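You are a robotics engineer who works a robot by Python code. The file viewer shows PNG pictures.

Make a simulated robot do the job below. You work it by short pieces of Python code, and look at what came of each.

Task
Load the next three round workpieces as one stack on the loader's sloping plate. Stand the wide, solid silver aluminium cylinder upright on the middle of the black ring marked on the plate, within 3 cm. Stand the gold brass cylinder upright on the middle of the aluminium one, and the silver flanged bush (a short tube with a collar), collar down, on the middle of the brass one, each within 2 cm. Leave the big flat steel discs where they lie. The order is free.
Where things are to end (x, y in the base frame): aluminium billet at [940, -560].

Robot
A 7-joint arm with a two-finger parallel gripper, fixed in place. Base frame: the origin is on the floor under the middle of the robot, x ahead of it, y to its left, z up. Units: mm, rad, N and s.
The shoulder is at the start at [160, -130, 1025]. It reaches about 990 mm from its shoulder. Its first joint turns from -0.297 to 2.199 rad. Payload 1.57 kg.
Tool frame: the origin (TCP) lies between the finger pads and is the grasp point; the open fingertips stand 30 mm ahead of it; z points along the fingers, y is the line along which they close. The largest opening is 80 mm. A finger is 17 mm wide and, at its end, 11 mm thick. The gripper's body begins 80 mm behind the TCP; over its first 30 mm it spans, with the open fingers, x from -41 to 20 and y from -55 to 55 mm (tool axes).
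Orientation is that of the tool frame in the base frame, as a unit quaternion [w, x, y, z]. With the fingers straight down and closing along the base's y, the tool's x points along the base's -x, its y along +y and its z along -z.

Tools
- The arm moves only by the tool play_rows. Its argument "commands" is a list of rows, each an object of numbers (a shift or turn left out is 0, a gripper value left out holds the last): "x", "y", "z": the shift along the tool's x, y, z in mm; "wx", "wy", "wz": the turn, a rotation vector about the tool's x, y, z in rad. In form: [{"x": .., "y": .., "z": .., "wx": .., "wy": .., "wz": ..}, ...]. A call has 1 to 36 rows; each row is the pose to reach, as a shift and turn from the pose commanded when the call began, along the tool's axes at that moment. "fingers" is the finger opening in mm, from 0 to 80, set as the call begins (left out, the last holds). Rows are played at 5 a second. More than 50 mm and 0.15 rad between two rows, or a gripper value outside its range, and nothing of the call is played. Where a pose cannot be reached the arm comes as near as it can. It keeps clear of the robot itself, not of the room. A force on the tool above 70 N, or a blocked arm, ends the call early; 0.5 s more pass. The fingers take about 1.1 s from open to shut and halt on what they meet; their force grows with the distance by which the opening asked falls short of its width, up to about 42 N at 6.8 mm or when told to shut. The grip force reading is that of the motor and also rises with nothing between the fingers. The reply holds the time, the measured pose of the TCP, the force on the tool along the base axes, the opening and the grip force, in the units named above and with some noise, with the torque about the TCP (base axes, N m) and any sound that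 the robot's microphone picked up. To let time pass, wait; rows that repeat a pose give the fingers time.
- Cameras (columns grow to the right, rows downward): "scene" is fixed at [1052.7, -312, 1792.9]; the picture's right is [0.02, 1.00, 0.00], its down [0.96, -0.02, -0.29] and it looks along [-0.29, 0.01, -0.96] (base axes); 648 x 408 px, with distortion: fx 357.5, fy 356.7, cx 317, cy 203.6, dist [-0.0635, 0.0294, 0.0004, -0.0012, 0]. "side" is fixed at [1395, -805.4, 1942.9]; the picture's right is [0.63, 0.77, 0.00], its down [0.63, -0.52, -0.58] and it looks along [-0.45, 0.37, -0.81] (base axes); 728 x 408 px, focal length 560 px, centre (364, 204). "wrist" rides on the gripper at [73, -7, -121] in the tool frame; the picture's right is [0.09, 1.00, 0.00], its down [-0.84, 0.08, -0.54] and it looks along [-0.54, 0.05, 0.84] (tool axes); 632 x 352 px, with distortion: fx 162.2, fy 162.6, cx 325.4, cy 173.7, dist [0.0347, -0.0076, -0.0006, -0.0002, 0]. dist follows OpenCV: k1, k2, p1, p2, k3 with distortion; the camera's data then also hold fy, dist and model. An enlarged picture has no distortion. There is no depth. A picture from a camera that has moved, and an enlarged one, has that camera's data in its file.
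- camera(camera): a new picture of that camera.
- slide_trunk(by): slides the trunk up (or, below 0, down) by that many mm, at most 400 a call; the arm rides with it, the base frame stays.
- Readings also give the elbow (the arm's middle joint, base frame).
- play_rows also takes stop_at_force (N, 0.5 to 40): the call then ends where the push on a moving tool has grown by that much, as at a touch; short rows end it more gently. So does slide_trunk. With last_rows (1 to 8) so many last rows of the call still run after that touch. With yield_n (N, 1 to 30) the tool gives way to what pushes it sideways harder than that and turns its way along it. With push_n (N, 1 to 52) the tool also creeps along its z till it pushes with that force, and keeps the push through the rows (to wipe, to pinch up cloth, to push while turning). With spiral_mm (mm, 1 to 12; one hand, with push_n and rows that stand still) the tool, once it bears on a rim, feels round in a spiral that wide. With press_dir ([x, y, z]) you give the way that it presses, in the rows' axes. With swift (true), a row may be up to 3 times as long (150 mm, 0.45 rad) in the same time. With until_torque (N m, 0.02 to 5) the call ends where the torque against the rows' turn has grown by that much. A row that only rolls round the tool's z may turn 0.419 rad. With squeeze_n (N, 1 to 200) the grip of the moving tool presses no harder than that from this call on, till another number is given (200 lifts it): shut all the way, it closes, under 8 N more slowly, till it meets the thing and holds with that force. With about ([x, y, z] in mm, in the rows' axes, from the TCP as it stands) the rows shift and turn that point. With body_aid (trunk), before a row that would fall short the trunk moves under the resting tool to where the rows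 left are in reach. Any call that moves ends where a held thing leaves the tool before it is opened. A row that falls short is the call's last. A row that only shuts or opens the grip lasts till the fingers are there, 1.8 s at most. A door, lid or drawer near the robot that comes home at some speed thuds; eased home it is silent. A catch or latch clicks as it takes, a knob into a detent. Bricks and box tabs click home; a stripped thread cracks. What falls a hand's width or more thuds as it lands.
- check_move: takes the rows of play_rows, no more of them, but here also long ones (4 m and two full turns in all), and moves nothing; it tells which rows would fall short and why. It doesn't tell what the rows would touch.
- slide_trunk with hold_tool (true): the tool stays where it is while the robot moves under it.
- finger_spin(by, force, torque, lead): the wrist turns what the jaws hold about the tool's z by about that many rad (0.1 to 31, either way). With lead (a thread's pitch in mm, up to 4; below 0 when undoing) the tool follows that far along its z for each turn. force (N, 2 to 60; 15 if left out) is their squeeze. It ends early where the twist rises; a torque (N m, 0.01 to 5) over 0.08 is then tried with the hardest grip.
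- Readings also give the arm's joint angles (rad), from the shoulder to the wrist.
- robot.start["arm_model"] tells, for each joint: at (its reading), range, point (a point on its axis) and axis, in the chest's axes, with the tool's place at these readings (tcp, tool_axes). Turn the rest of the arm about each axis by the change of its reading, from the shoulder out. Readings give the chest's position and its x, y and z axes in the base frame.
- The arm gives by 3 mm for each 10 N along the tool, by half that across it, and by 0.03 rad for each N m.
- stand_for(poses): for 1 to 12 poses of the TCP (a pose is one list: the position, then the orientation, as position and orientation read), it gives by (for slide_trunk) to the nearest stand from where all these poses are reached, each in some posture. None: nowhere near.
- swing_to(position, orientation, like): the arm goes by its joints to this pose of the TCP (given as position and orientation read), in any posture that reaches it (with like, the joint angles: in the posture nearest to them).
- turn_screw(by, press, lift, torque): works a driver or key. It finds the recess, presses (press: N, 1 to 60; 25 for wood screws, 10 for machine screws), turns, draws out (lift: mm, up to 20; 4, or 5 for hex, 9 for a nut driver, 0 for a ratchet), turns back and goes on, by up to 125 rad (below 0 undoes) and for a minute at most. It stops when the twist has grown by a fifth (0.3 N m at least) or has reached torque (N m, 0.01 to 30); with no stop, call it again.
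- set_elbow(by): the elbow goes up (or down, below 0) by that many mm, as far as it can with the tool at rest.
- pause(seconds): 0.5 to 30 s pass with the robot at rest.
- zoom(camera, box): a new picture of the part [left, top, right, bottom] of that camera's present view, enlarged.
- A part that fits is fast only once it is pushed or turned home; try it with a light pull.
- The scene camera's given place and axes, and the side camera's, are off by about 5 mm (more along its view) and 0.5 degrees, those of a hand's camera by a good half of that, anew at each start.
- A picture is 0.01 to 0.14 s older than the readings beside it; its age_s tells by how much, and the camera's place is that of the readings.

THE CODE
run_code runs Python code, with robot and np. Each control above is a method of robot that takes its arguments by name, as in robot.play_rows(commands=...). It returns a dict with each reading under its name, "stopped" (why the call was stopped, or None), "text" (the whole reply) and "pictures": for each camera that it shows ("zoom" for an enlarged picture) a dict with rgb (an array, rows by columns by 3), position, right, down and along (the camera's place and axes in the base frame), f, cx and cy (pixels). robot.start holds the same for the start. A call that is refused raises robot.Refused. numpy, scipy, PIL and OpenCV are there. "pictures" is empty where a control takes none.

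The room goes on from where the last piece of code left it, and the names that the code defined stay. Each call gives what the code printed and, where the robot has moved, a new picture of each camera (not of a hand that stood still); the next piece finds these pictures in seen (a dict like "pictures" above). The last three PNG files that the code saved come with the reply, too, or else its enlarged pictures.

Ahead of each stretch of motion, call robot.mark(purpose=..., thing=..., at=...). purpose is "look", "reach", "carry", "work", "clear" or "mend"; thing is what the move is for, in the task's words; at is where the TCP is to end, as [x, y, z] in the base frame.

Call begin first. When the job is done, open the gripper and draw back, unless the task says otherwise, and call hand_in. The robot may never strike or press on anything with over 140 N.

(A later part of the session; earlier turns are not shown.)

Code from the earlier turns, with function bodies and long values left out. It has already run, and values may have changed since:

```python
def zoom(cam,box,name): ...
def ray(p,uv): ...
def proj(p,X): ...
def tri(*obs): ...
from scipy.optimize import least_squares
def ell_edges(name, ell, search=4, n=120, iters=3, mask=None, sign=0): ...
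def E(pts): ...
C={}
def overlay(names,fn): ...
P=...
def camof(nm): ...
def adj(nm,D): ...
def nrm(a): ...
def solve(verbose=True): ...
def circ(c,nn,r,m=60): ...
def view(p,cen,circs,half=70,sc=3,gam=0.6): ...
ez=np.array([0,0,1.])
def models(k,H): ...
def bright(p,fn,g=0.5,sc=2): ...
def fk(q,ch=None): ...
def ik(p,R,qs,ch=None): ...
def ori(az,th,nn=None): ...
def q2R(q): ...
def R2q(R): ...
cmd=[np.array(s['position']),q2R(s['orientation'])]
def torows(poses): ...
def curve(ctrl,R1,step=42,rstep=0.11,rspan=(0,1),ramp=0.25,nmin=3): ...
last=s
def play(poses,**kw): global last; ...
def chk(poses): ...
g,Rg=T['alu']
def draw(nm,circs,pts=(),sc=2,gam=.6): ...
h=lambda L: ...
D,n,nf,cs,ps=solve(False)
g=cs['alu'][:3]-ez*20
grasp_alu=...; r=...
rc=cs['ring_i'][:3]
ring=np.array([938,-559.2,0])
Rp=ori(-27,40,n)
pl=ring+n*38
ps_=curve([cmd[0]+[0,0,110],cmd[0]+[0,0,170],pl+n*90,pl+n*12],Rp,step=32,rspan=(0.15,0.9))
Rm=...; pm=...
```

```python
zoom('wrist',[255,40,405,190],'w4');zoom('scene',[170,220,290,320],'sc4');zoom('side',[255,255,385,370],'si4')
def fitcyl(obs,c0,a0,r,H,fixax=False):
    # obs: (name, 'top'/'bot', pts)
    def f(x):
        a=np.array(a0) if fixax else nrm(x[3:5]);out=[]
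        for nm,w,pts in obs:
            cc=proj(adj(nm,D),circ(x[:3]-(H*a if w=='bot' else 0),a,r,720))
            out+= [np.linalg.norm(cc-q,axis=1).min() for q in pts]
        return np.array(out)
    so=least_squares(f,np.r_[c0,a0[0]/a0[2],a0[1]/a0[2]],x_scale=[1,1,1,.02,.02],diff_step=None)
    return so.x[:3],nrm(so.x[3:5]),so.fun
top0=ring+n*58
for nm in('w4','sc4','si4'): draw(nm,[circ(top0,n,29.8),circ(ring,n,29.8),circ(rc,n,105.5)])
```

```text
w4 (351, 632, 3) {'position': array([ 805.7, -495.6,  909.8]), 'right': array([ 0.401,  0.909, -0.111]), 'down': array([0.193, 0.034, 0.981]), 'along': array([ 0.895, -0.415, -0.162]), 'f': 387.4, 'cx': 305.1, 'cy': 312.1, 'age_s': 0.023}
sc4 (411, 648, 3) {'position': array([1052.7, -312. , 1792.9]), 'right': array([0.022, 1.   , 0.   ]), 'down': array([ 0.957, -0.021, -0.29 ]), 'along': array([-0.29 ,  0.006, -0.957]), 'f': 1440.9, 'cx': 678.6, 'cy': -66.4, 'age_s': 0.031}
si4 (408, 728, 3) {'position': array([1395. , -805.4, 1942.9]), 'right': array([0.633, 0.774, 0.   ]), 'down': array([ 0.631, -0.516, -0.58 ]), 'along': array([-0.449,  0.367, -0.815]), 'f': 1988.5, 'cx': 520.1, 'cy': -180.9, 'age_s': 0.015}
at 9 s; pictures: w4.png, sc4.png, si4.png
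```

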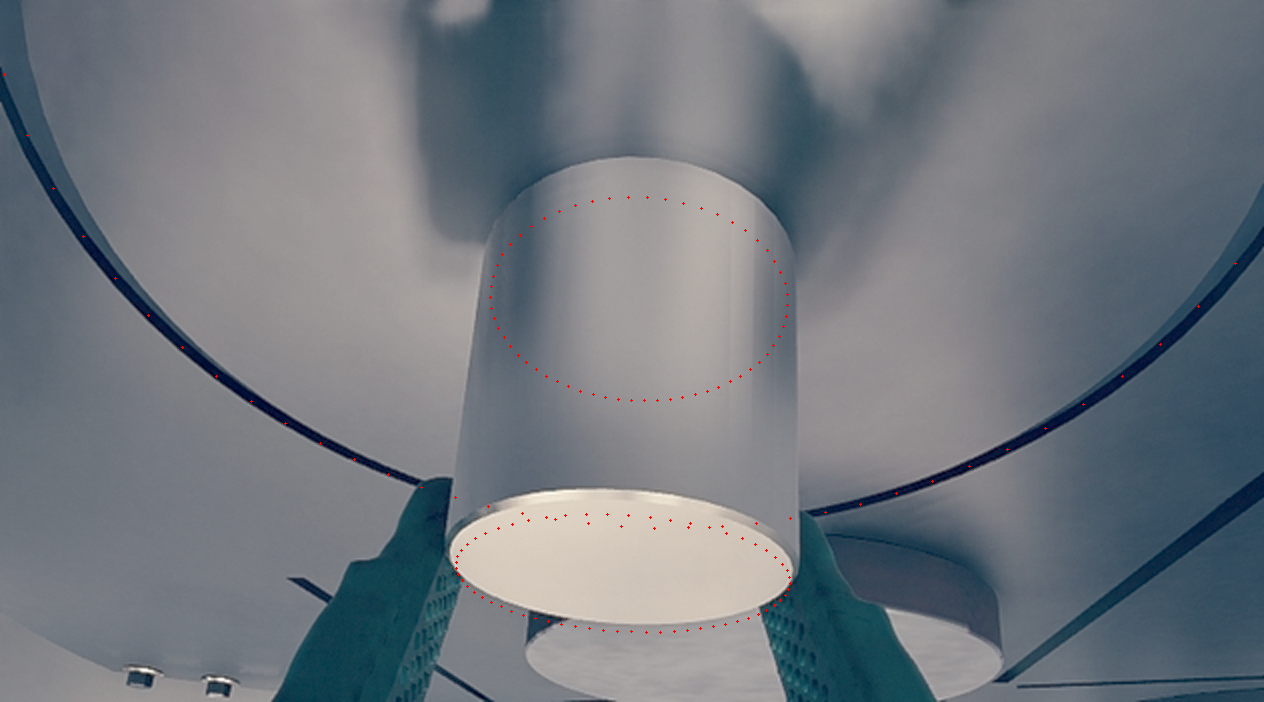

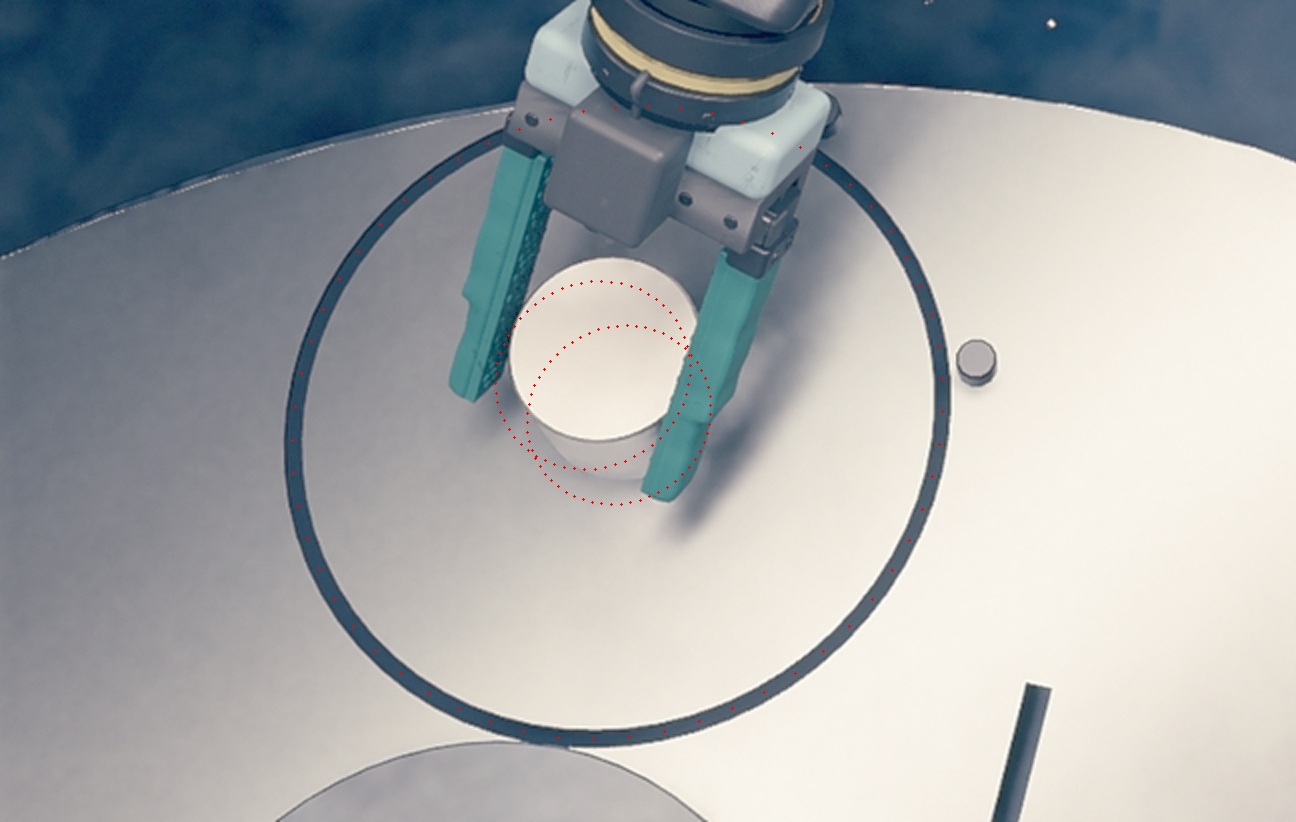

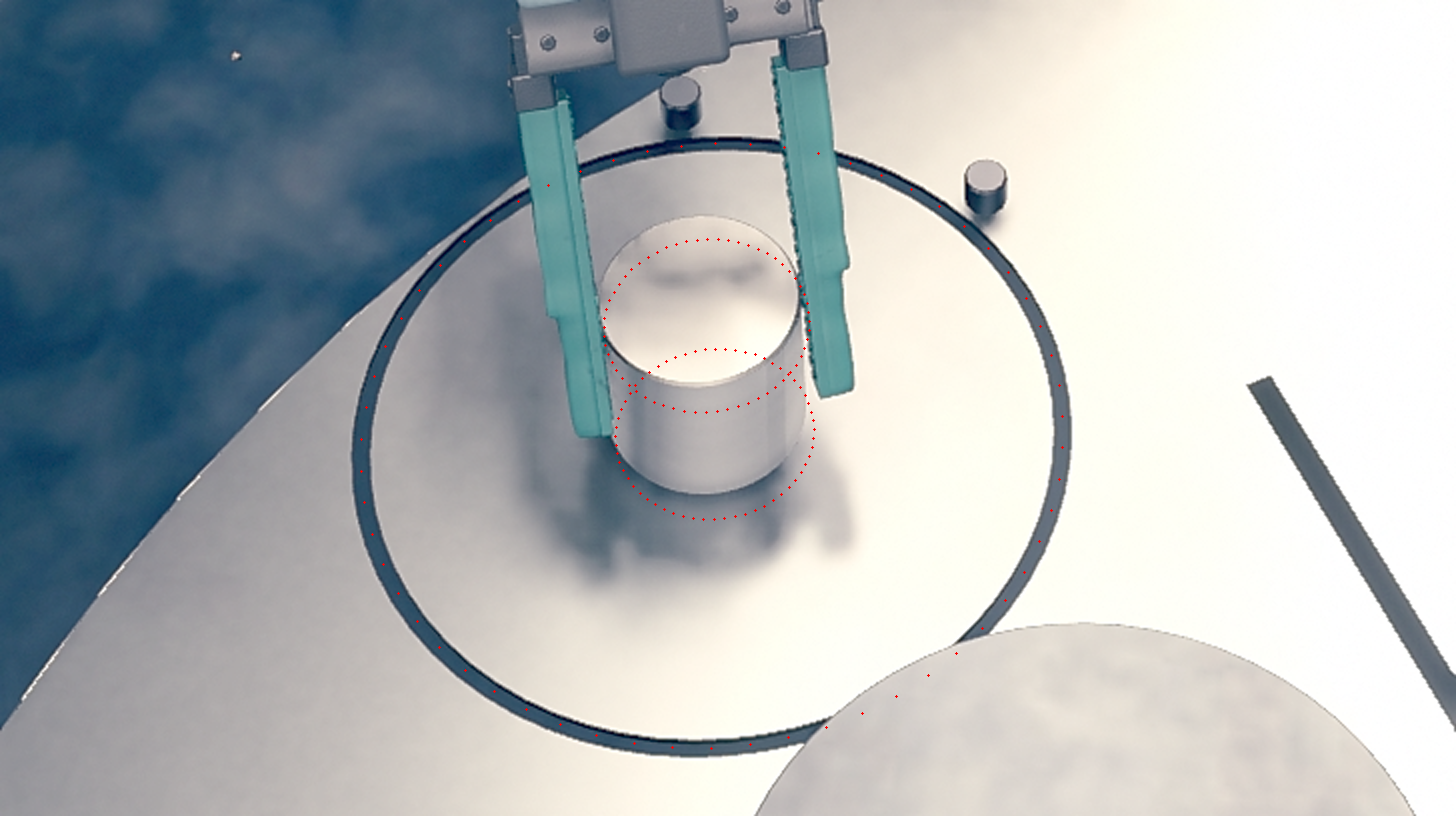

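```python
print(last['stopped'])
r=robot.camera(camera='wrist');print(r['text'],[k for k in r])
obs=[('w4','top',h([(449,548),(500,510),(600,496),(700,506),(797,567),(750,608),(640,625),(520,604)])),
('w4','bot',h([(490,232),(540,180),(635,156),(730,178),(785,232)])),
('sc4','top',h([(510,352),(540,286),(613,257),(680,290),(595,440),(540,418),(650,424)])),
('si4','top',h([(600,300),(640,236),(705,215),(770,238),(801,295),(765,362),(697,385),(630,362)])),
('si4','bot',h([(630,466),(700,494),(770,474)]))]
c,a,e=fitcyl(obs,top0+[-7,4,0],n,29.6,58)
print(c,a,np.degrees(np.arccos(a@n)),e)
b=c-58*a;print('bottom',b,b-rc,(b-rc)@n,((circ(b,a,30)-rc)@n).min())
print('top in tool',q2R(last['orientation']).T@(c-last['position']),'was',grasp_alu[1].T@(cs['alu'][:3]-grasp_alu[0]))
print(fk(np.array(last['joint angles']),np.array(last['chest position']))[0])
```

```text
None
taken ['stopped', 'text', 'taken', 'pictures']
[ 924.543 -550.035  880.292] [-0.09   0.103  0.991] 0.44606969826156323 [1.212 1.049 0.552 0.445 1.467 0.505 1.043 0.896 0.37  0.19  0.507 0.914
 0.125 0.589 0.134 0.17  1.27  1.424 1.929 1.997 0.852 1.108 0.096 0.782
 0.244 0.532 0.305 1.008 0.971 0.784 1.418]
bottom [ 929.785 -555.998  822.838] [-6.556  2.445 -0.036] 0.850063038146591 0.6166562227865494
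top in tool [ 7.401 -0.611 -4.448] was [-13.158   1.309 -15.53 ]
[ 932.138 -555.198  885.018]
at 9 s; pictures: none, as the robot has not moved
```

```python
robot.mark(purpose='clear',thing='aluminium cylinder',at=(cmd[0]+n*9).tolist())
r=play([(cmd[0]+n*9,cmd[1])])
r=play([tuple(cmd)],fingers=80)
zoom('wrist',[255,40,405,190],'w5');draw('w5',[circ(c,n,29.8),circ(c-58*n,n,29.8),circ(rc,n,105.5)])
```

```text
t: 9.9
position: [932.4, -552.7, 884.4]
orientation: [0.388, 0.208, 0.89, -0.116]
force: [-1.2, 0.5, -0.4]
ft_torque: [0.0, -0.01, 0.01]
grip_width: 59.0
grasp_force: 39.7
joint angles: [0.513, 1.112, 0.035, 0.941, -0.141, 0.258, 0.068]
elbow: [490.7, -313.5, 1171.0]
joints allow a turn about the tool's z of: [3.665, -3.665]
trunk travel left (down, up): [-600.0, 190.0]
chest position: [161.5, 0.4, 1024.2]
chest axes: [[1.0, 0.0, -0.0007], [0.0, 1.0, 0.0003], [0.0007, -0.0003, 1.0]]
err [0.164 0.591 2.866] [-0.001 -0.002 -0.005]
t: 10.8
position: [932.8, -553.0, 884.9]
orientation: [0.387, 0.208, 0.891, -0.115]
force: [0.1, -0.4, -0.3]
mean force: [0.53, 0.16, -0.12]
ft_torque: [-0.03, 0.01, -0.01]
grip_width: 79.7
grasp_force: 0.1
joint angles: [0.513, 1.114, 0.037, 0.935, -0.141, 0.264, 0.066]
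elbow: [489.2, -314.9, 1164.6]
joints allow a turn about the tool's z of: [3.665, -3.665]
trunk travel left (down, up): [-599.0, 191.0]
chest position: [161.5, 0.4, 1024.3]
chest axes: [[1.0, 0.0, -0.0007], [0.0, 1.0, 0.0003], [0.0007, -0.0003, 1.0]]
err [0.564 0.291 3.366] [ 0.001  0.    -0.004]
w5 (351, 632, 3) {'position': array([ 806.2, -495.4,  913.1]), 'right': array([ 0.402,  0.909, -0.112]), 'down': array([0.201, 0.032, 0.979]), 'along': array([ 0.893, -0.416, -0.17 ]), 'f': 387.4, 'cx': 305.1, 'cy': 312.1, 'age_s': 0.037}
at 11 s; pictures: scene, wrist, side, w5.png
```

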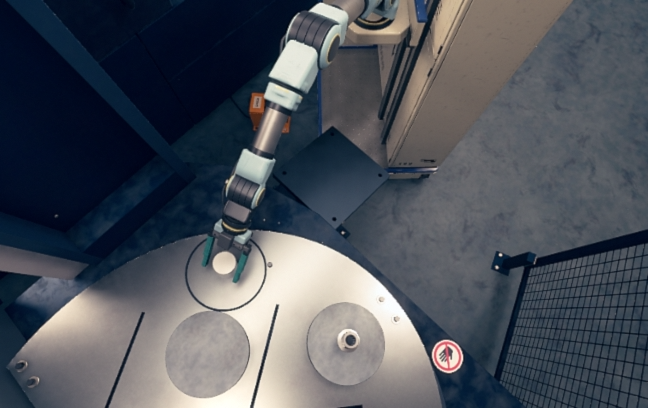

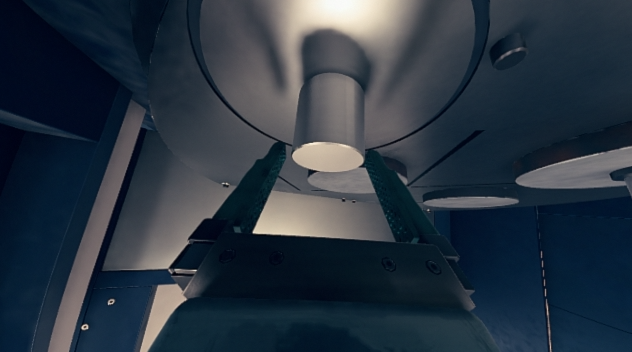

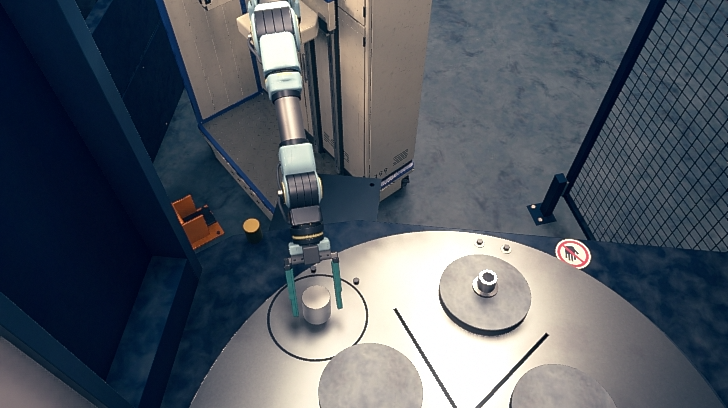

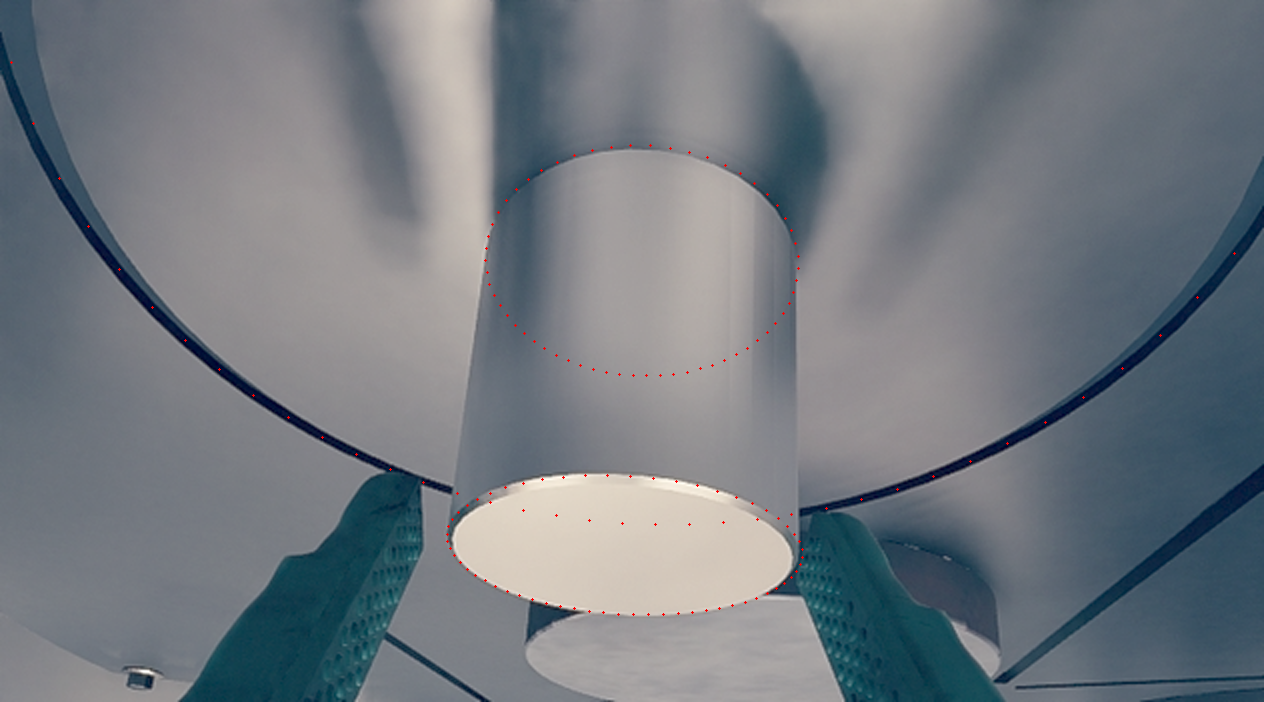

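```python
alu_top=c.copy()
def handpts(p,R,w=80):
    L=[]
    for sg in(-1,1):
        for z in np.linspace(-80,30,12):
            for x in(-8.5,8.5):
                for y in(w/2,w/2+15): L.append([x,sg*y,z])
    for x in np.linspace(-41,20,4):
        for y in np.linspace(-55,55,9):
            for z in(-80,-110,-140): L.append([x,y,z])
    for x in(40,60,80,100):
        for y in(-27,-7,13):
            for z in(-108,-130,-155): L.append([x,y,z])
    return np.array(L)@R.T+p
def dcyl(X,top,ax,r,H):
    d=X-top;hh=d@ax;rad=np.linalg.norm(d-np.outer(hh,ax),axis=1)-r;v=np.maximum(hh,-H-hh)
    return np.where((rad<0)&(v<0),np.maximum(rad,v),np.hypot(np.maximum(rad,0),np.maximum(v,0))).min()
Rb=ori(-40,55);bt=cs['brass'][:3];gb=bt-ez*25.5-Rb[:,2]*6
preb=gb-Rb[:,2]*30+ez*12
ps_=curve([cmd[0]-cmd[1][:,2]*60+ez*30,[720,-510,960],preb-Rb[:,2]*75+ez*75,preb-Rb[:,2]*45+ez*18,preb],Rb,step=40,rspan=(0.1,0.9))
for p,R in ps_:
    X=handpts(p,R);print(p,round(dcyl(X,alu_top,n,30,58)),round(dcyl(X,bt,ez,20,53)),round(((X-rc)@n).min()),round(X[:,2].min()))
if chk(ps_):
    robot.mark(purpose='reach',thing='brass cylinder',at=gb.tolist())
    play(ps_)
    zoom('wrist',[255,70,405,220],'w6');draw('w6',models('brass',53)+[circ(alu_top,n,29.8)])
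    zoom('side',[255,255,385,370],'si6');draw('si6',[circ(alu_top,n,29.8),circ(alu_top-58*n,n,29.8),circ(rc,n,105.5)])
```

```text
[ 925.106 -549.948  891.733] 10 152 42 863
[ 904.317 -543.251  908.81 ] 6 149 61 880
[ 871.017 -535.341  923.582] 25 142 80 895
[ 832.923 -527.817  932.67 ] 54 137 94 904
[ 793.837 -520.933  936.917] 83 136 103 909
[ 754.429 -514.574  937.128] 114 136 107 910
[ 715.12  -508.776  933.333] 147 112 108 907
[ 676.464 -503.777  924.803] 179 95 104 899
[ 639.843 -500.278  909.506] 211 79 93 885
[ 610.627 -500.496  882.964] 237 56 70 859
[ 603.563 -507.765  847.997] 244 33 35 824
[ 611.858 -516.967  823.52 ] 237 22 9 799
[ 617.656 -521.909  813.555] 231 20 -2 789
13 every row is in reach
t: 13.8
position: [615.7, -522.1, 812.0]
orientation: [0.433, 0.303, 0.834, -0.158]
force: [-0.3, 0.0, 0.5]
ft_torque: [-0.06, 0.0, -0.05]
grip_width: 79.7
grasp_force: 0.0
joint angles: [0.593, 0.777, -0.14, 2.173, -0.075, -0.764, 0.136]
elbow: [414.6, -310.3, 1282.0]
joints allow a turn about the tool's z of: [5.061, -4.538]
trunk travel left (down, up): [-599.0, 191.0]
chest position: [161.3, 0.5, 1024.4]
chest axes: [[1.0, 0.0, -0.0005], [0.0, 1.0, 0.0002], [0.0005, -0.0002, 1.0]]
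err [-1.956 -0.191 -1.555] [0.    0.002 0.001]
w6 (351, 632, 3) {'position': array([ 505.1, -435.5,  823. ]), 'right': array([ 0.599,  0.797, -0.075]), 'down': array([0.079, 0.035, 0.996]), 'along': array([ 0.797, -0.603, -0.043]), 'f': 384.4, 'cx': 305.2, 'cy': 241.8, 'age_s': 0.039}
si6 (408, 728, 3) {'position': array([1395. , -805.4, 1942.9]), 'right': array([0.633, 0.774, 0.   ]), 'down': array([ 0.631, -0.516, -0.58 ]), 'along': array([-0.449,  0.367, -0.815]), 'f': 1988.5, 'cx': 520.1, 'cy': -180.9, 'age_s': 0.031}
at 14 s; pictures: scene, wrist, side, w6.png, si6.png
```

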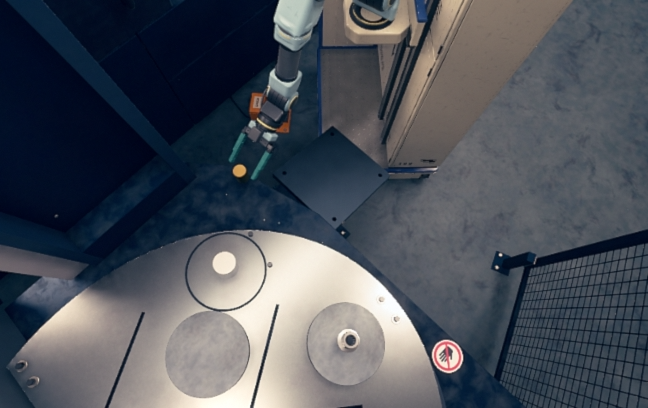

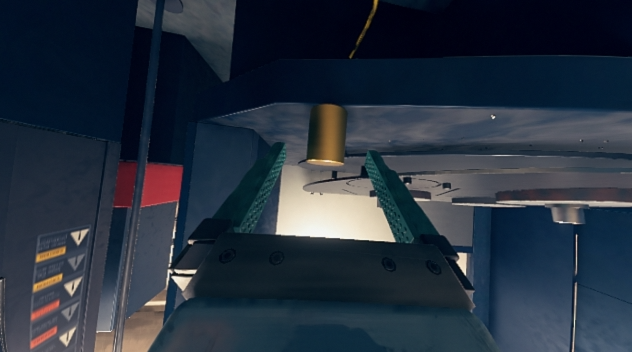

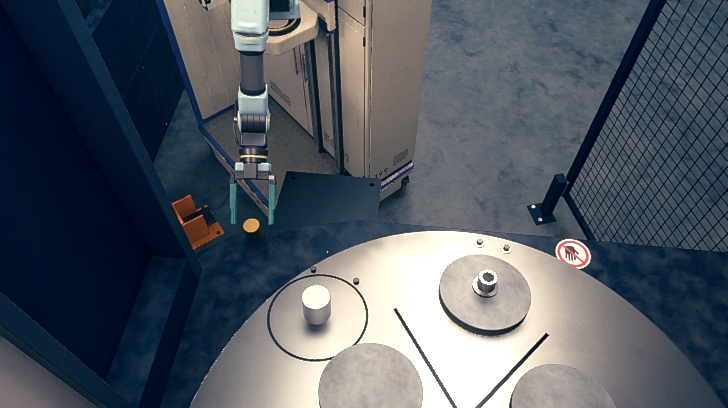

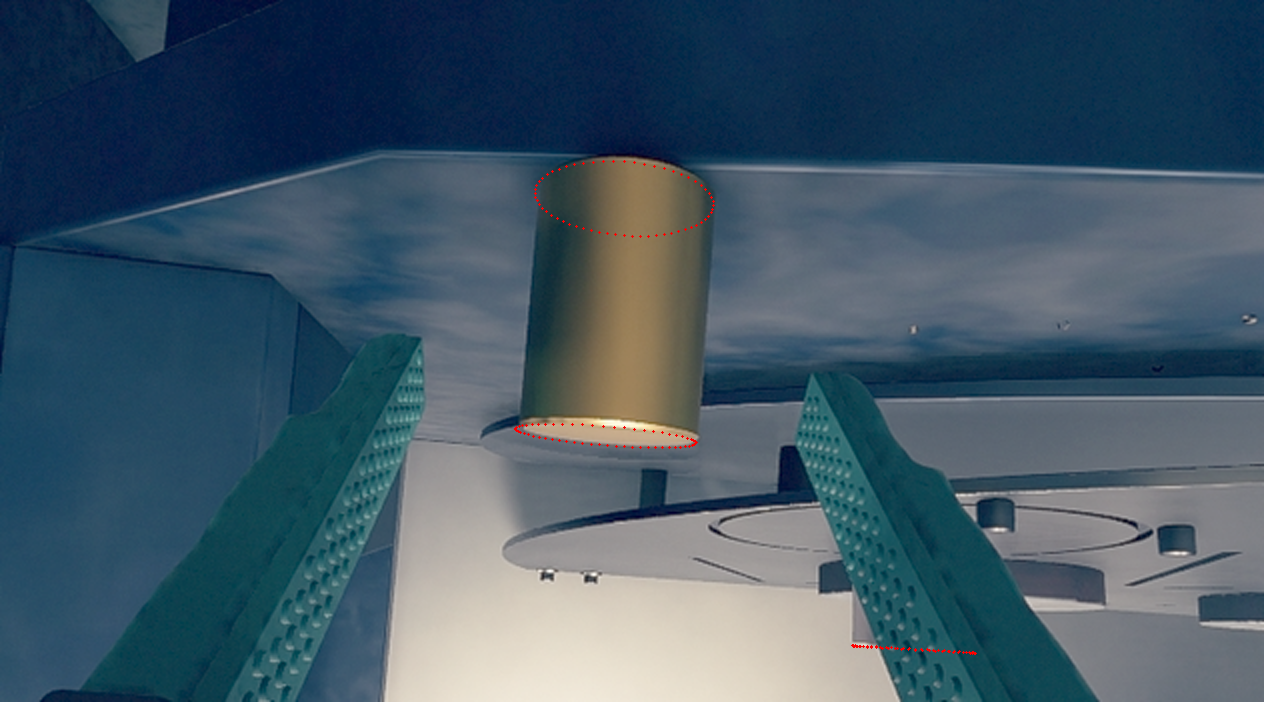

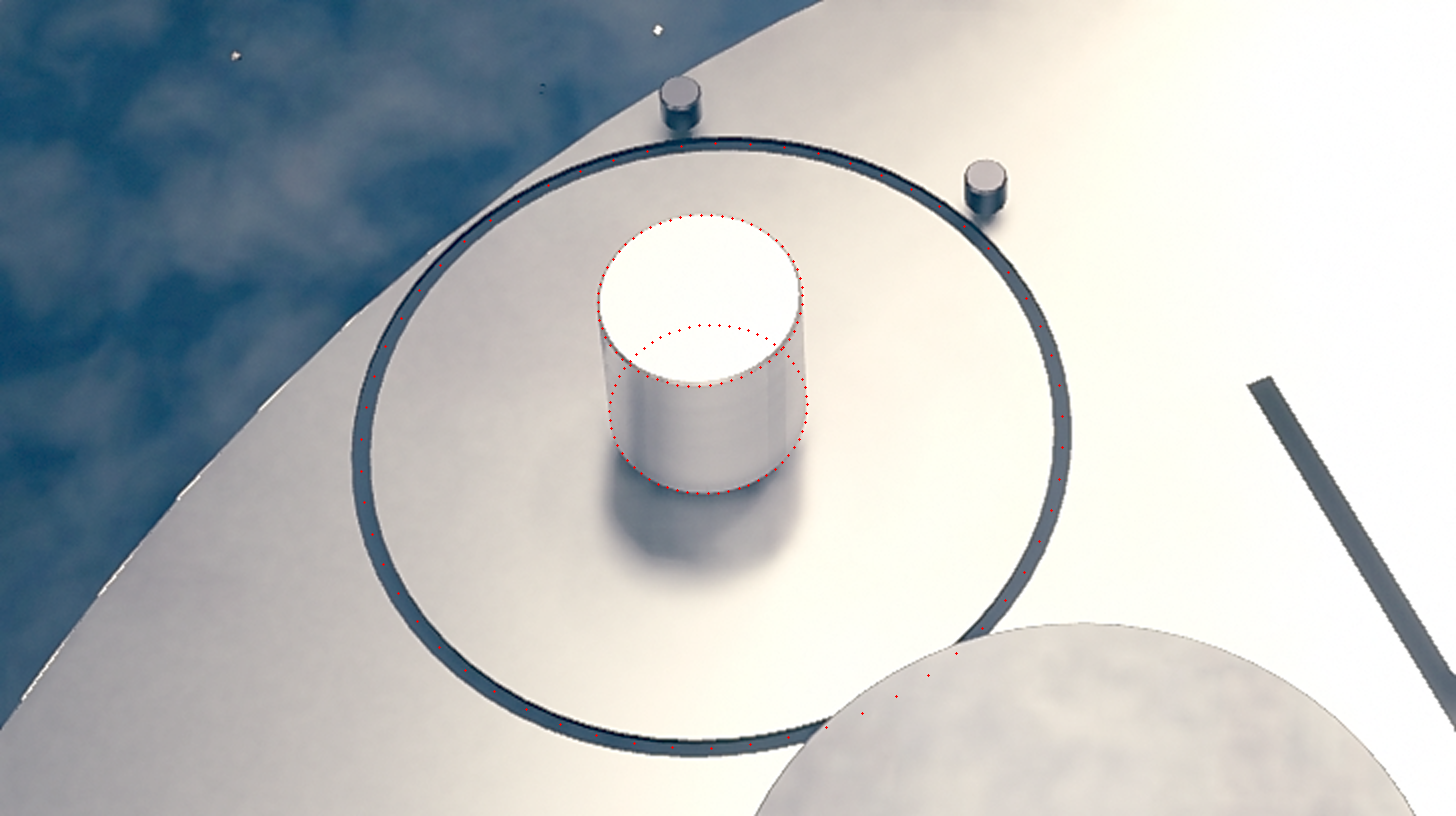

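```python
robot.mark(purpose='reach',thing='brass cylinder',at=gb.tolist())
r=play(curve([gb+[1.5,0.5,0.7]],Rb,step=14),fingers=62)
if not r['stopped'] and np.linalg.norm(r['force'])<3 and np.linalg.norm(np.array(r['position'])-gb)<4:
    r=play([tuple(cmd)],fingers=0)
    grasp_b=(np.array(r['position']),q2R(r['orientation']))
    zoom('wrist',[255,70,405,220],'w7');draw('w7',models('brass',53))
    def held(gr,top,ax0):
        pm=np.array(last['position']);Rm=q2R(last['orientation']);M=Rm@gr[1].T
        return pm+M@(top-gr[0]),M@ax0
    if 35<r['grip_width']<42:
        plb=alu_top+n*32
        robot.mark(purpose='carry',thing='brass cylinder',at=plb.tolist())
        r=play(curve([cmd[0]+[0,0,8],cmd[0]+[3,-2,15]],Rb,step=5))
        t_,a_=held(grasp_b,bt,ez)
        zoom('wrist',[255,70,405,220],'w8');draw('w8',[circ(t_,a_,20),circ(t_-53*a_,a_,20)])
```

```text
t: 14.9
position: [637.7, -535.4, 787.0]
orientation: [0.432, 0.303, 0.835, -0.157]
force: [0.2, 0.3, -0.8]
ft_torque: [-0.01, -0.03, 0.0]
grip_width: 61.7
grasp_force: 0.0
joint angles: [0.597, 0.862, -0.133, 2.077, -0.066, -0.752, 0.138]
elbow: [428.4, -319.4, 1257.0]
joints allow a turn about the tool's z of: [5.061, -4.712]
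trunk travel left (down, up): [-599.0, 191.0]
chest position: [161.4, 0.4, 1024.3]
chest axes: [[1.0, 0.0, -0.0006], [0.0, 1.0, 0.0003], [0.0006, -0.0003, 1.0]]
err [-0.281  1.805  1.953] [0.003 0.004 0.002]
t: 15.7
position: [637.5, -535.7, 787.5]
orientation: [0.432, 0.304, 0.834, -0.159]
force: [-1.6, -1.2, 1.6]
mean force: [-0.36, -0.55, 1.0]
ft_torque: [0.0, 0.02, 0.0]
grip_width: 39.4
grasp_force: 42.1
joint angles: [0.595, 0.862, -0.134, 2.075, -0.065, -0.75, 0.138]
elbow: [428.4, -319.4, 1257.0]
joints allow a turn about the tool's z of: [5.061, -4.712]
trunk travel left (down, up): [-599.0, 191.0]
chest position: [161.2, 0.4, 1024.4]
chest axes: [[1.0, 0.0, -0.0004], [0.0, 1.0, 0.0003], [0.0004, -0.0003, 1.0]]
err [-0.481  1.505  2.453] [ 0.     0.004 -0.002]
w7 (351, 632, 3) {'position': array([ 524.2, -450.3,  798. ]), 'right': array([ 0.601,  0.795, -0.075]), 'down': array([0.079, 0.034, 0.996]), 'along': array([ 0.795, -0.605, -0.043]), 'f': 384.4, 'cx': 305.2, 'cy': 241.8, 'age_s': 0.032}
t: 16.9
position: [640.2, -537.8, 802.2]
orientation: [0.431, 0.304, 0.835, -0.158]
force: [0.0, 0.4, -5.6]
ft_torque: [0.02, 0.04, -0.04]
grip_width: 39.3
grasp_force: 42.0
joint angles: [0.597, 0.827, -0.133, 2.073, -0.07, -0.712, 0.14]
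elbow: [423.1, -317.6, 1269.2]
joints allow a turn about the tool's z of: [5.061, -4.887]
trunk travel left (down, up): [-599.0, 191.0]
chest position: [161.5, 0.3, 1024.3]
chest axes: [[1.0, 0.0, -0.0007], [0.0, 1.0, 0.0004], [0.0007, -0.0004, 1.0]]
err [-0.781  1.405  2.153] [ 0.003  0.006 -0.001]
w8 (351, 632, 3) {'position': array([ 527.8, -452.9,  812.4]), 'right': array([ 0.602,  0.795, -0.075]), 'down': array([0.081, 0.033, 0.996]), 'along': array([ 0.794, -0.606, -0.045]), 'f': 384.4, 'cx': 305.2, 'cy': 241.8, 'age_s': 0.028}
at 17 s; pictures: scene, wrist, side, w7.png, w8.png
```

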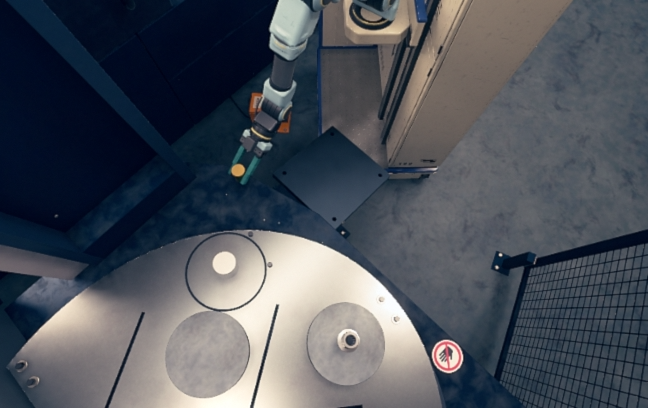

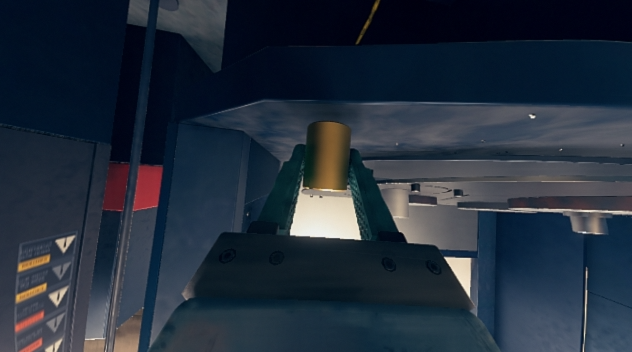

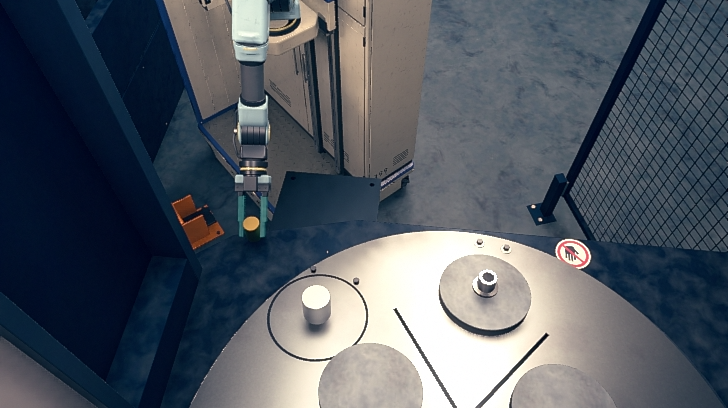

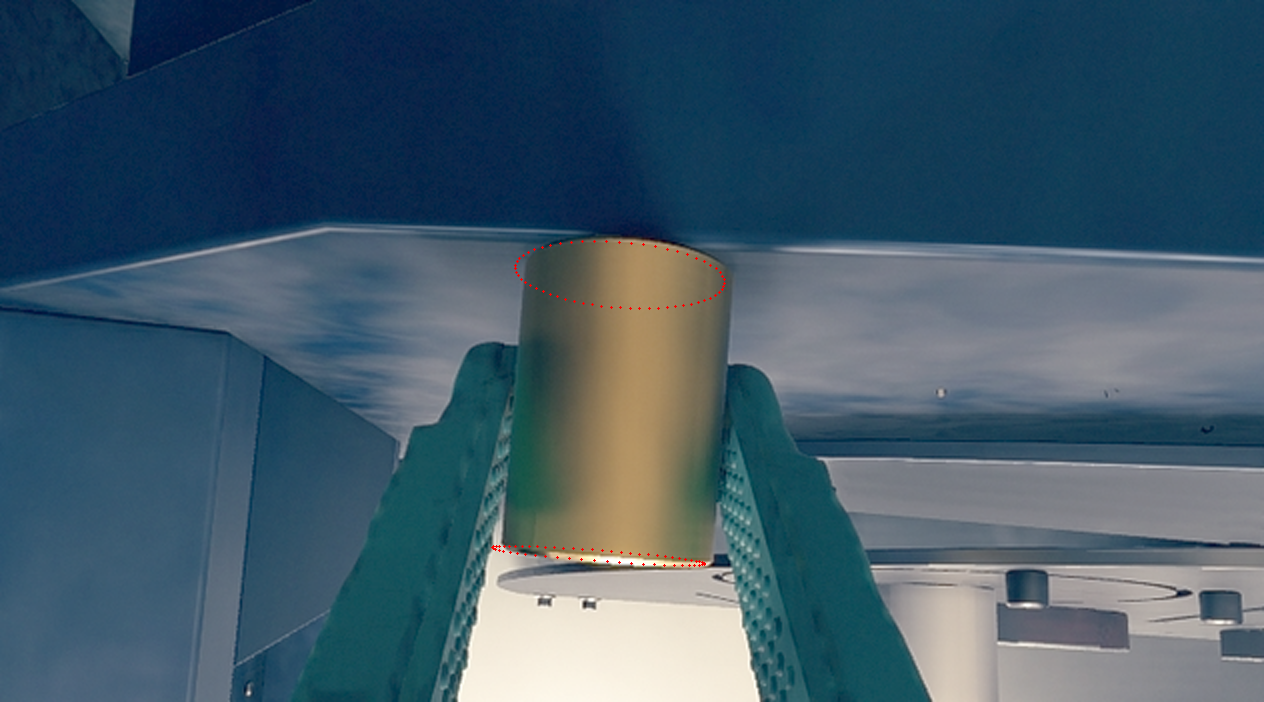

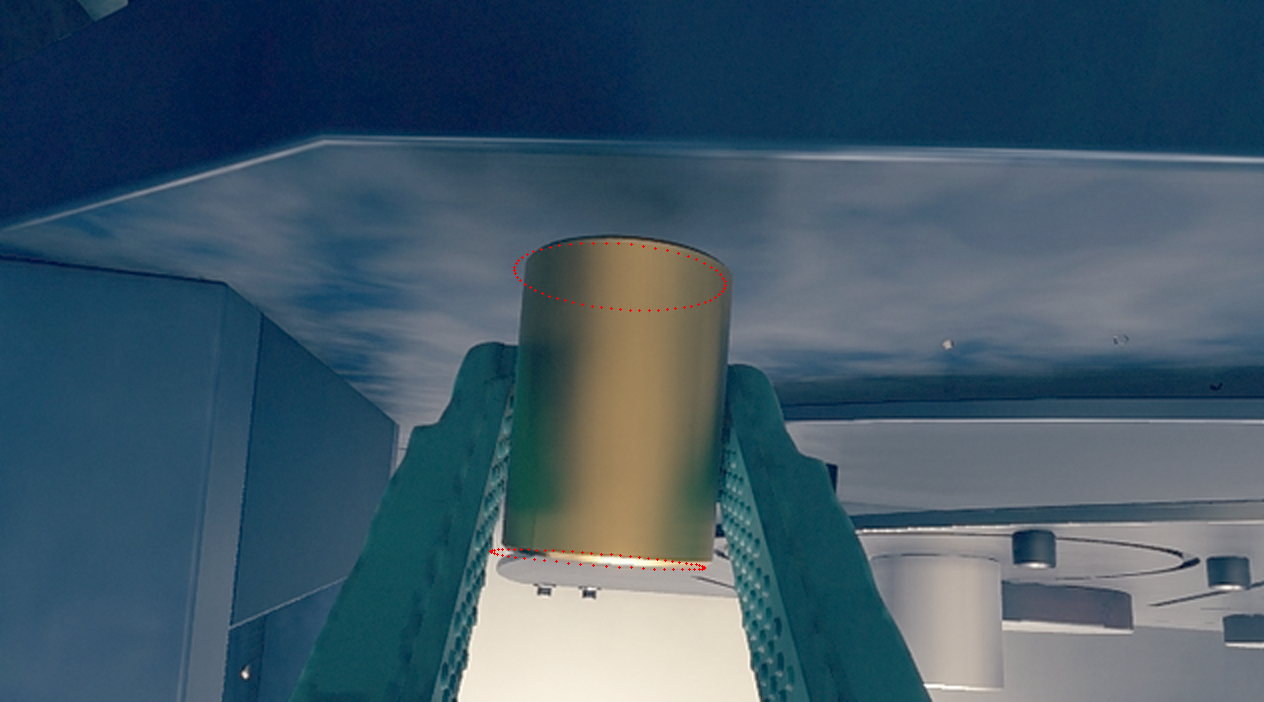

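```python
def goldspan(p):
    im=p['rgb'].astype(int);col=im[:,326:333].mean(1);m=(col[:,0]-col[:,2]>18)&(col[:,0]>1.5*col[:,2]);idx=np.where(m[60:205])[0]+60
    return (idx.min(),idx.max()) if len(idx) else None
ref=goldspan(seen['wrist']);print(ref)
Rpb=ori(-29,55,n)
b_in=grasp_b[1].T@(bt-ez*53.3-grasp_b[0]);b_in[1]=0;print(b_in)
plb=alu_top-Rpb@b_in;print(plb)
ps_=curve([cmd[0]+[5,-2,110],cmd[0]+[60,-5,190],plb+n*75+[-20,0,0],plb+n*25],Rpb,step=15,rspan=(0.1,0.9),ramp=0.12)
for p,R in ps_[::2]:
    ax=R@Rb.T@ez;b=circ(p+R@b_in,ax,20);X=handpts(p,R,40)
    print(p,round(((b-rc)@n).min()),round(dcyl(b,alu_top,n,30,58)),round(dcyl(X,alu_top,n,30,58)))
print(len(ps_))
k=len(ps_)//2
if chk(ps_[1::2]):
    robot.mark(purpose='carry',thing='brass cylinder',at=plb.tolist())
    r=play(ps_[:k]);sp=goldspan((r['pictures'] or robot.camera(camera='wrist')['pictures'])['wrist']);print(sp)
    if not r['stopped'] and sp and abs(sp[0]-ref[0])<=4:
        r=play(ps_[k:])
    t_,a_=held(grasp_b,bt,ez)
    zoom('wrist',[255,50,405,200],'w9');draw('w9',[circ(t_,a_,20),circ(t_-53*a_,a_,20),circ(alu_top,n,29.8)])
```

```text
(np.int64(121), np.int64(188))
[24.989  0.    24.256]
[ 916.379 -543.945  913.594]
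[ 641.232 -539.291  804.757] -25 240 217
[ 643.696 -539.746  828.241] -2 234 212
[ 650.185 -540.312  856.804] 26 225 202
[ 661.349 -540.801  883.888] 52 211 189
[ 677.609 -541.133  908.247] 74 192 174
[ 698.528 -541.263  928.749] 93 172 158
[ 723.007 -541.193  944.852] 107 150 141
[ 749.851 -540.967  956.621] 117 127 124
[ 778.121 -540.64   964.388] 122 105 105
[ 807.159 -540.279  968.447] 124 84 89
[ 836.476 -539.961  968.864] 122 67 76
[ 865.565 -539.804  965.254] 115 56 67
[ 893.361 -540.063  956.185] 104 45 55
[ 911.621 -541.078  942.115] 88 29 39
28
14 every row is in reach
t: 20.2
position: [736.7, -541.4, 953.7]
orientation: [0.467, 0.255, 0.833, -0.152]
force: [0.1, -0.6, -5.7]
ft_torque: [0.02, 0.05, -0.01]
grip_width: 39.3
grasp_force: 42.5
joint angles: [0.55, 0.621, -0.093, 1.864, -0.113, -0.374, 0.126]
elbow: [384.5, -273.8, 1329.8]
joints allow a turn about the tool's z of: [5.411, -5.411]
trunk travel left (down, up): [-599.0, 191.0]
chest position: [161.5, 0.3, 1024.3]
chest axes: [[1.0, 0.0, -0.0007], [0.0, 1.0, 0.0004], [0.0007, -0.0004, 1.0]]
err [ 0.5   -0.304  2.44 ] [ 0.003  0.    -0.   ]
(np.int64(122), np.int64(189))
t: 23.4
position: [914.3, -542.1, 941.1]
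orientation: [0.499, 0.205, 0.829, -0.148]
force: [-0.5, 0.2, -6.3]
ft_torque: [0.05, 0.04, 0.01]
grip_width: 39.3
grasp_force: 41.9
joint angles: [0.426, 0.951, -0.115, 1.264, -0.054, -0.164, 0.108]
elbow: [477.7, -276.1, 1227.9]
joints allow a turn about the tool's z of: [5.585, -5.585]
trunk travel left (down, up): [-599.0, 191.0]
chest position: [161.7, 0.3, 1024.3]
chest axes: [[1.0, 0.0, -0.0009], [0.0, 1.0, 0.0004], [0.0009, -0.0004, 1.0]]
err [ 0.364 -0.658  2.751] [-0.     0.    -0.001]
w9 (351, 632, 3) {'position': array([ 789.4, -479. ,  930.8]), 'right': array([ 0.449,  0.885, -0.123]), 'down': array([-0.026,  0.15 ,  0.988]), 'along': array([ 0.893, -0.44 ,  0.09 ]), 'f': 386.5, 'cx': 305.0, 'cy': 288.5, 'age_s': 0.02}
at 23 s; pictures: scene, wrist, side, w9.png
```

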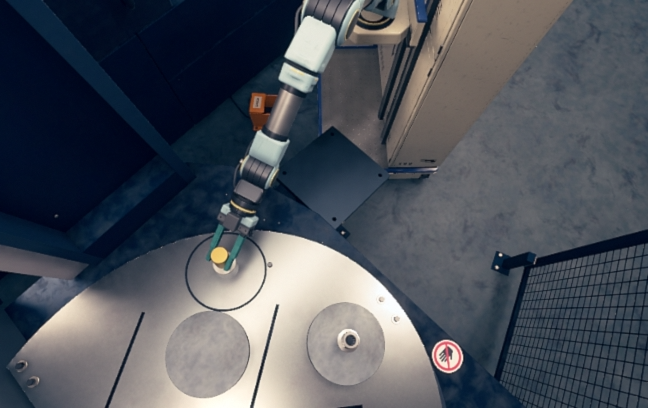

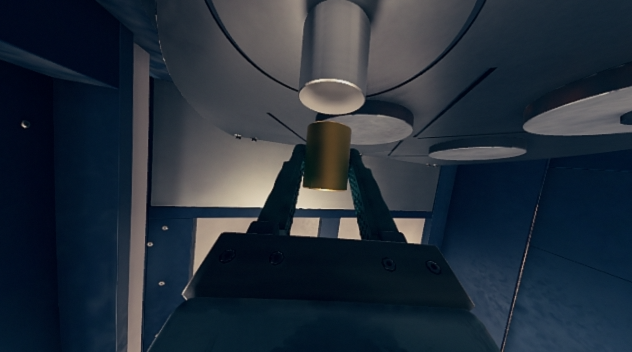

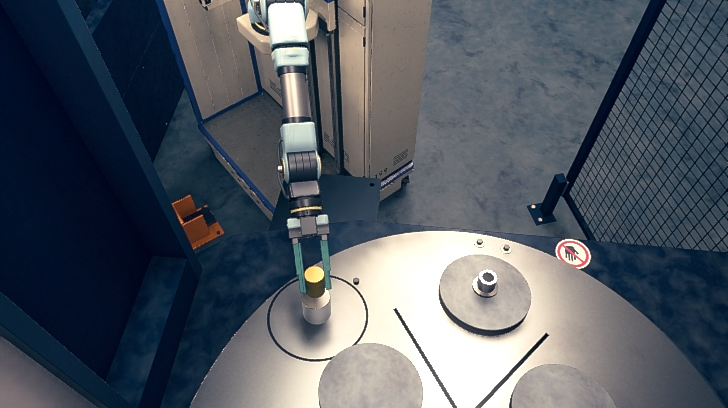

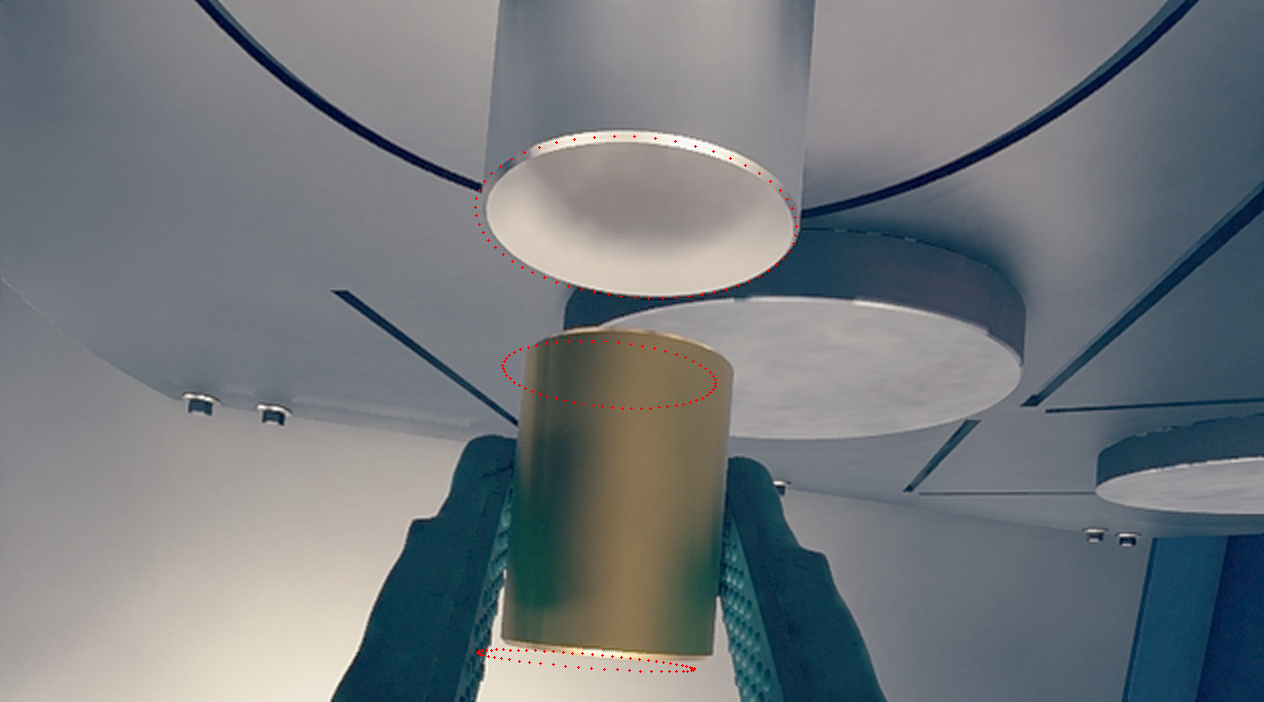

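```python
p0=cmd[0].copy()
ds=[3,7.5,12.5,17,20.5,22.7,24]+list(np.arange(25,32,0.9))
r=play([(p0-n*d,Rpb) for d in ds],stop_at_force=3.5)
zoom('wrist',[255,50,405,200],'w10');draw('w10',[circ(alu_top,n,20),circ(alu_top+53*n,n,20),circ(alu_top,n,29.8)])
zoom('side',[260,255,370,335],'si10');draw('si10',[circ(alu_top,n,20),circ(alu_top+53*n,n,20),circ(alu_top,n,29.8)])
```

```text
t: 25.9
position: [917.3, -543.5, 915.3]
orientation: [0.499, 0.205, 0.829, -0.147]
force: [-0.1, 1.0, -3.7]
ft_torque: [0.03, 0.02, -0.02]
grip_width: 39.3
grasp_force: 42.0
joint angles: [0.428, 0.995, -0.117, 1.253, -0.051, -0.195, 0.11]
elbow: [483.5, -285.1, 1212.0]
joints allow a turn about the tool's z of: [5.585, -5.585]
trunk travel left (down, up): [-599.0, 191.0]
chest position: [161.6, 0.4, 1024.3]
chest axes: [[1.0, 0.0, -0.0008], [0.0, 1.0, 0.0003], [0.0008, -0.0003, 1.0]]
stopped in row 10: the force on the tool changed by as much as was asked; the commanded pose now lies on the row's line, as far along as the tool got
err [0.306 1.076 7.944] [ 0.001 -0.     0.   ]
w10 (351, 632, 3) {'position': array([ 790.5, -481. ,  906.3]), 'right': array([ 0.448,  0.886, -0.12 ]), 'down': array([-0.026,  0.147,  0.989]), 'along': array([ 0.894, -0.44 ,  0.089]), 'f': 386.5, 'cx': 305.0, 'cy': 288.5, 'age_s': 0.04}
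si10 (408, 728, 3) {'position': array([1395. , -805.4, 1942.9]), 'right': array([0.633, 0.774, 0.   ]), 'down': array([ 0.631, -0.516, -0.58 ]), 'along': array([-0.449,  0.367, -0.815]), 'f': 2858.5, 'cx': 613.9, 'cy': -260.1, 'age_s': 0.032}
at 26 s; pictures: scene, wrist, side, w10.png, si10.png
```

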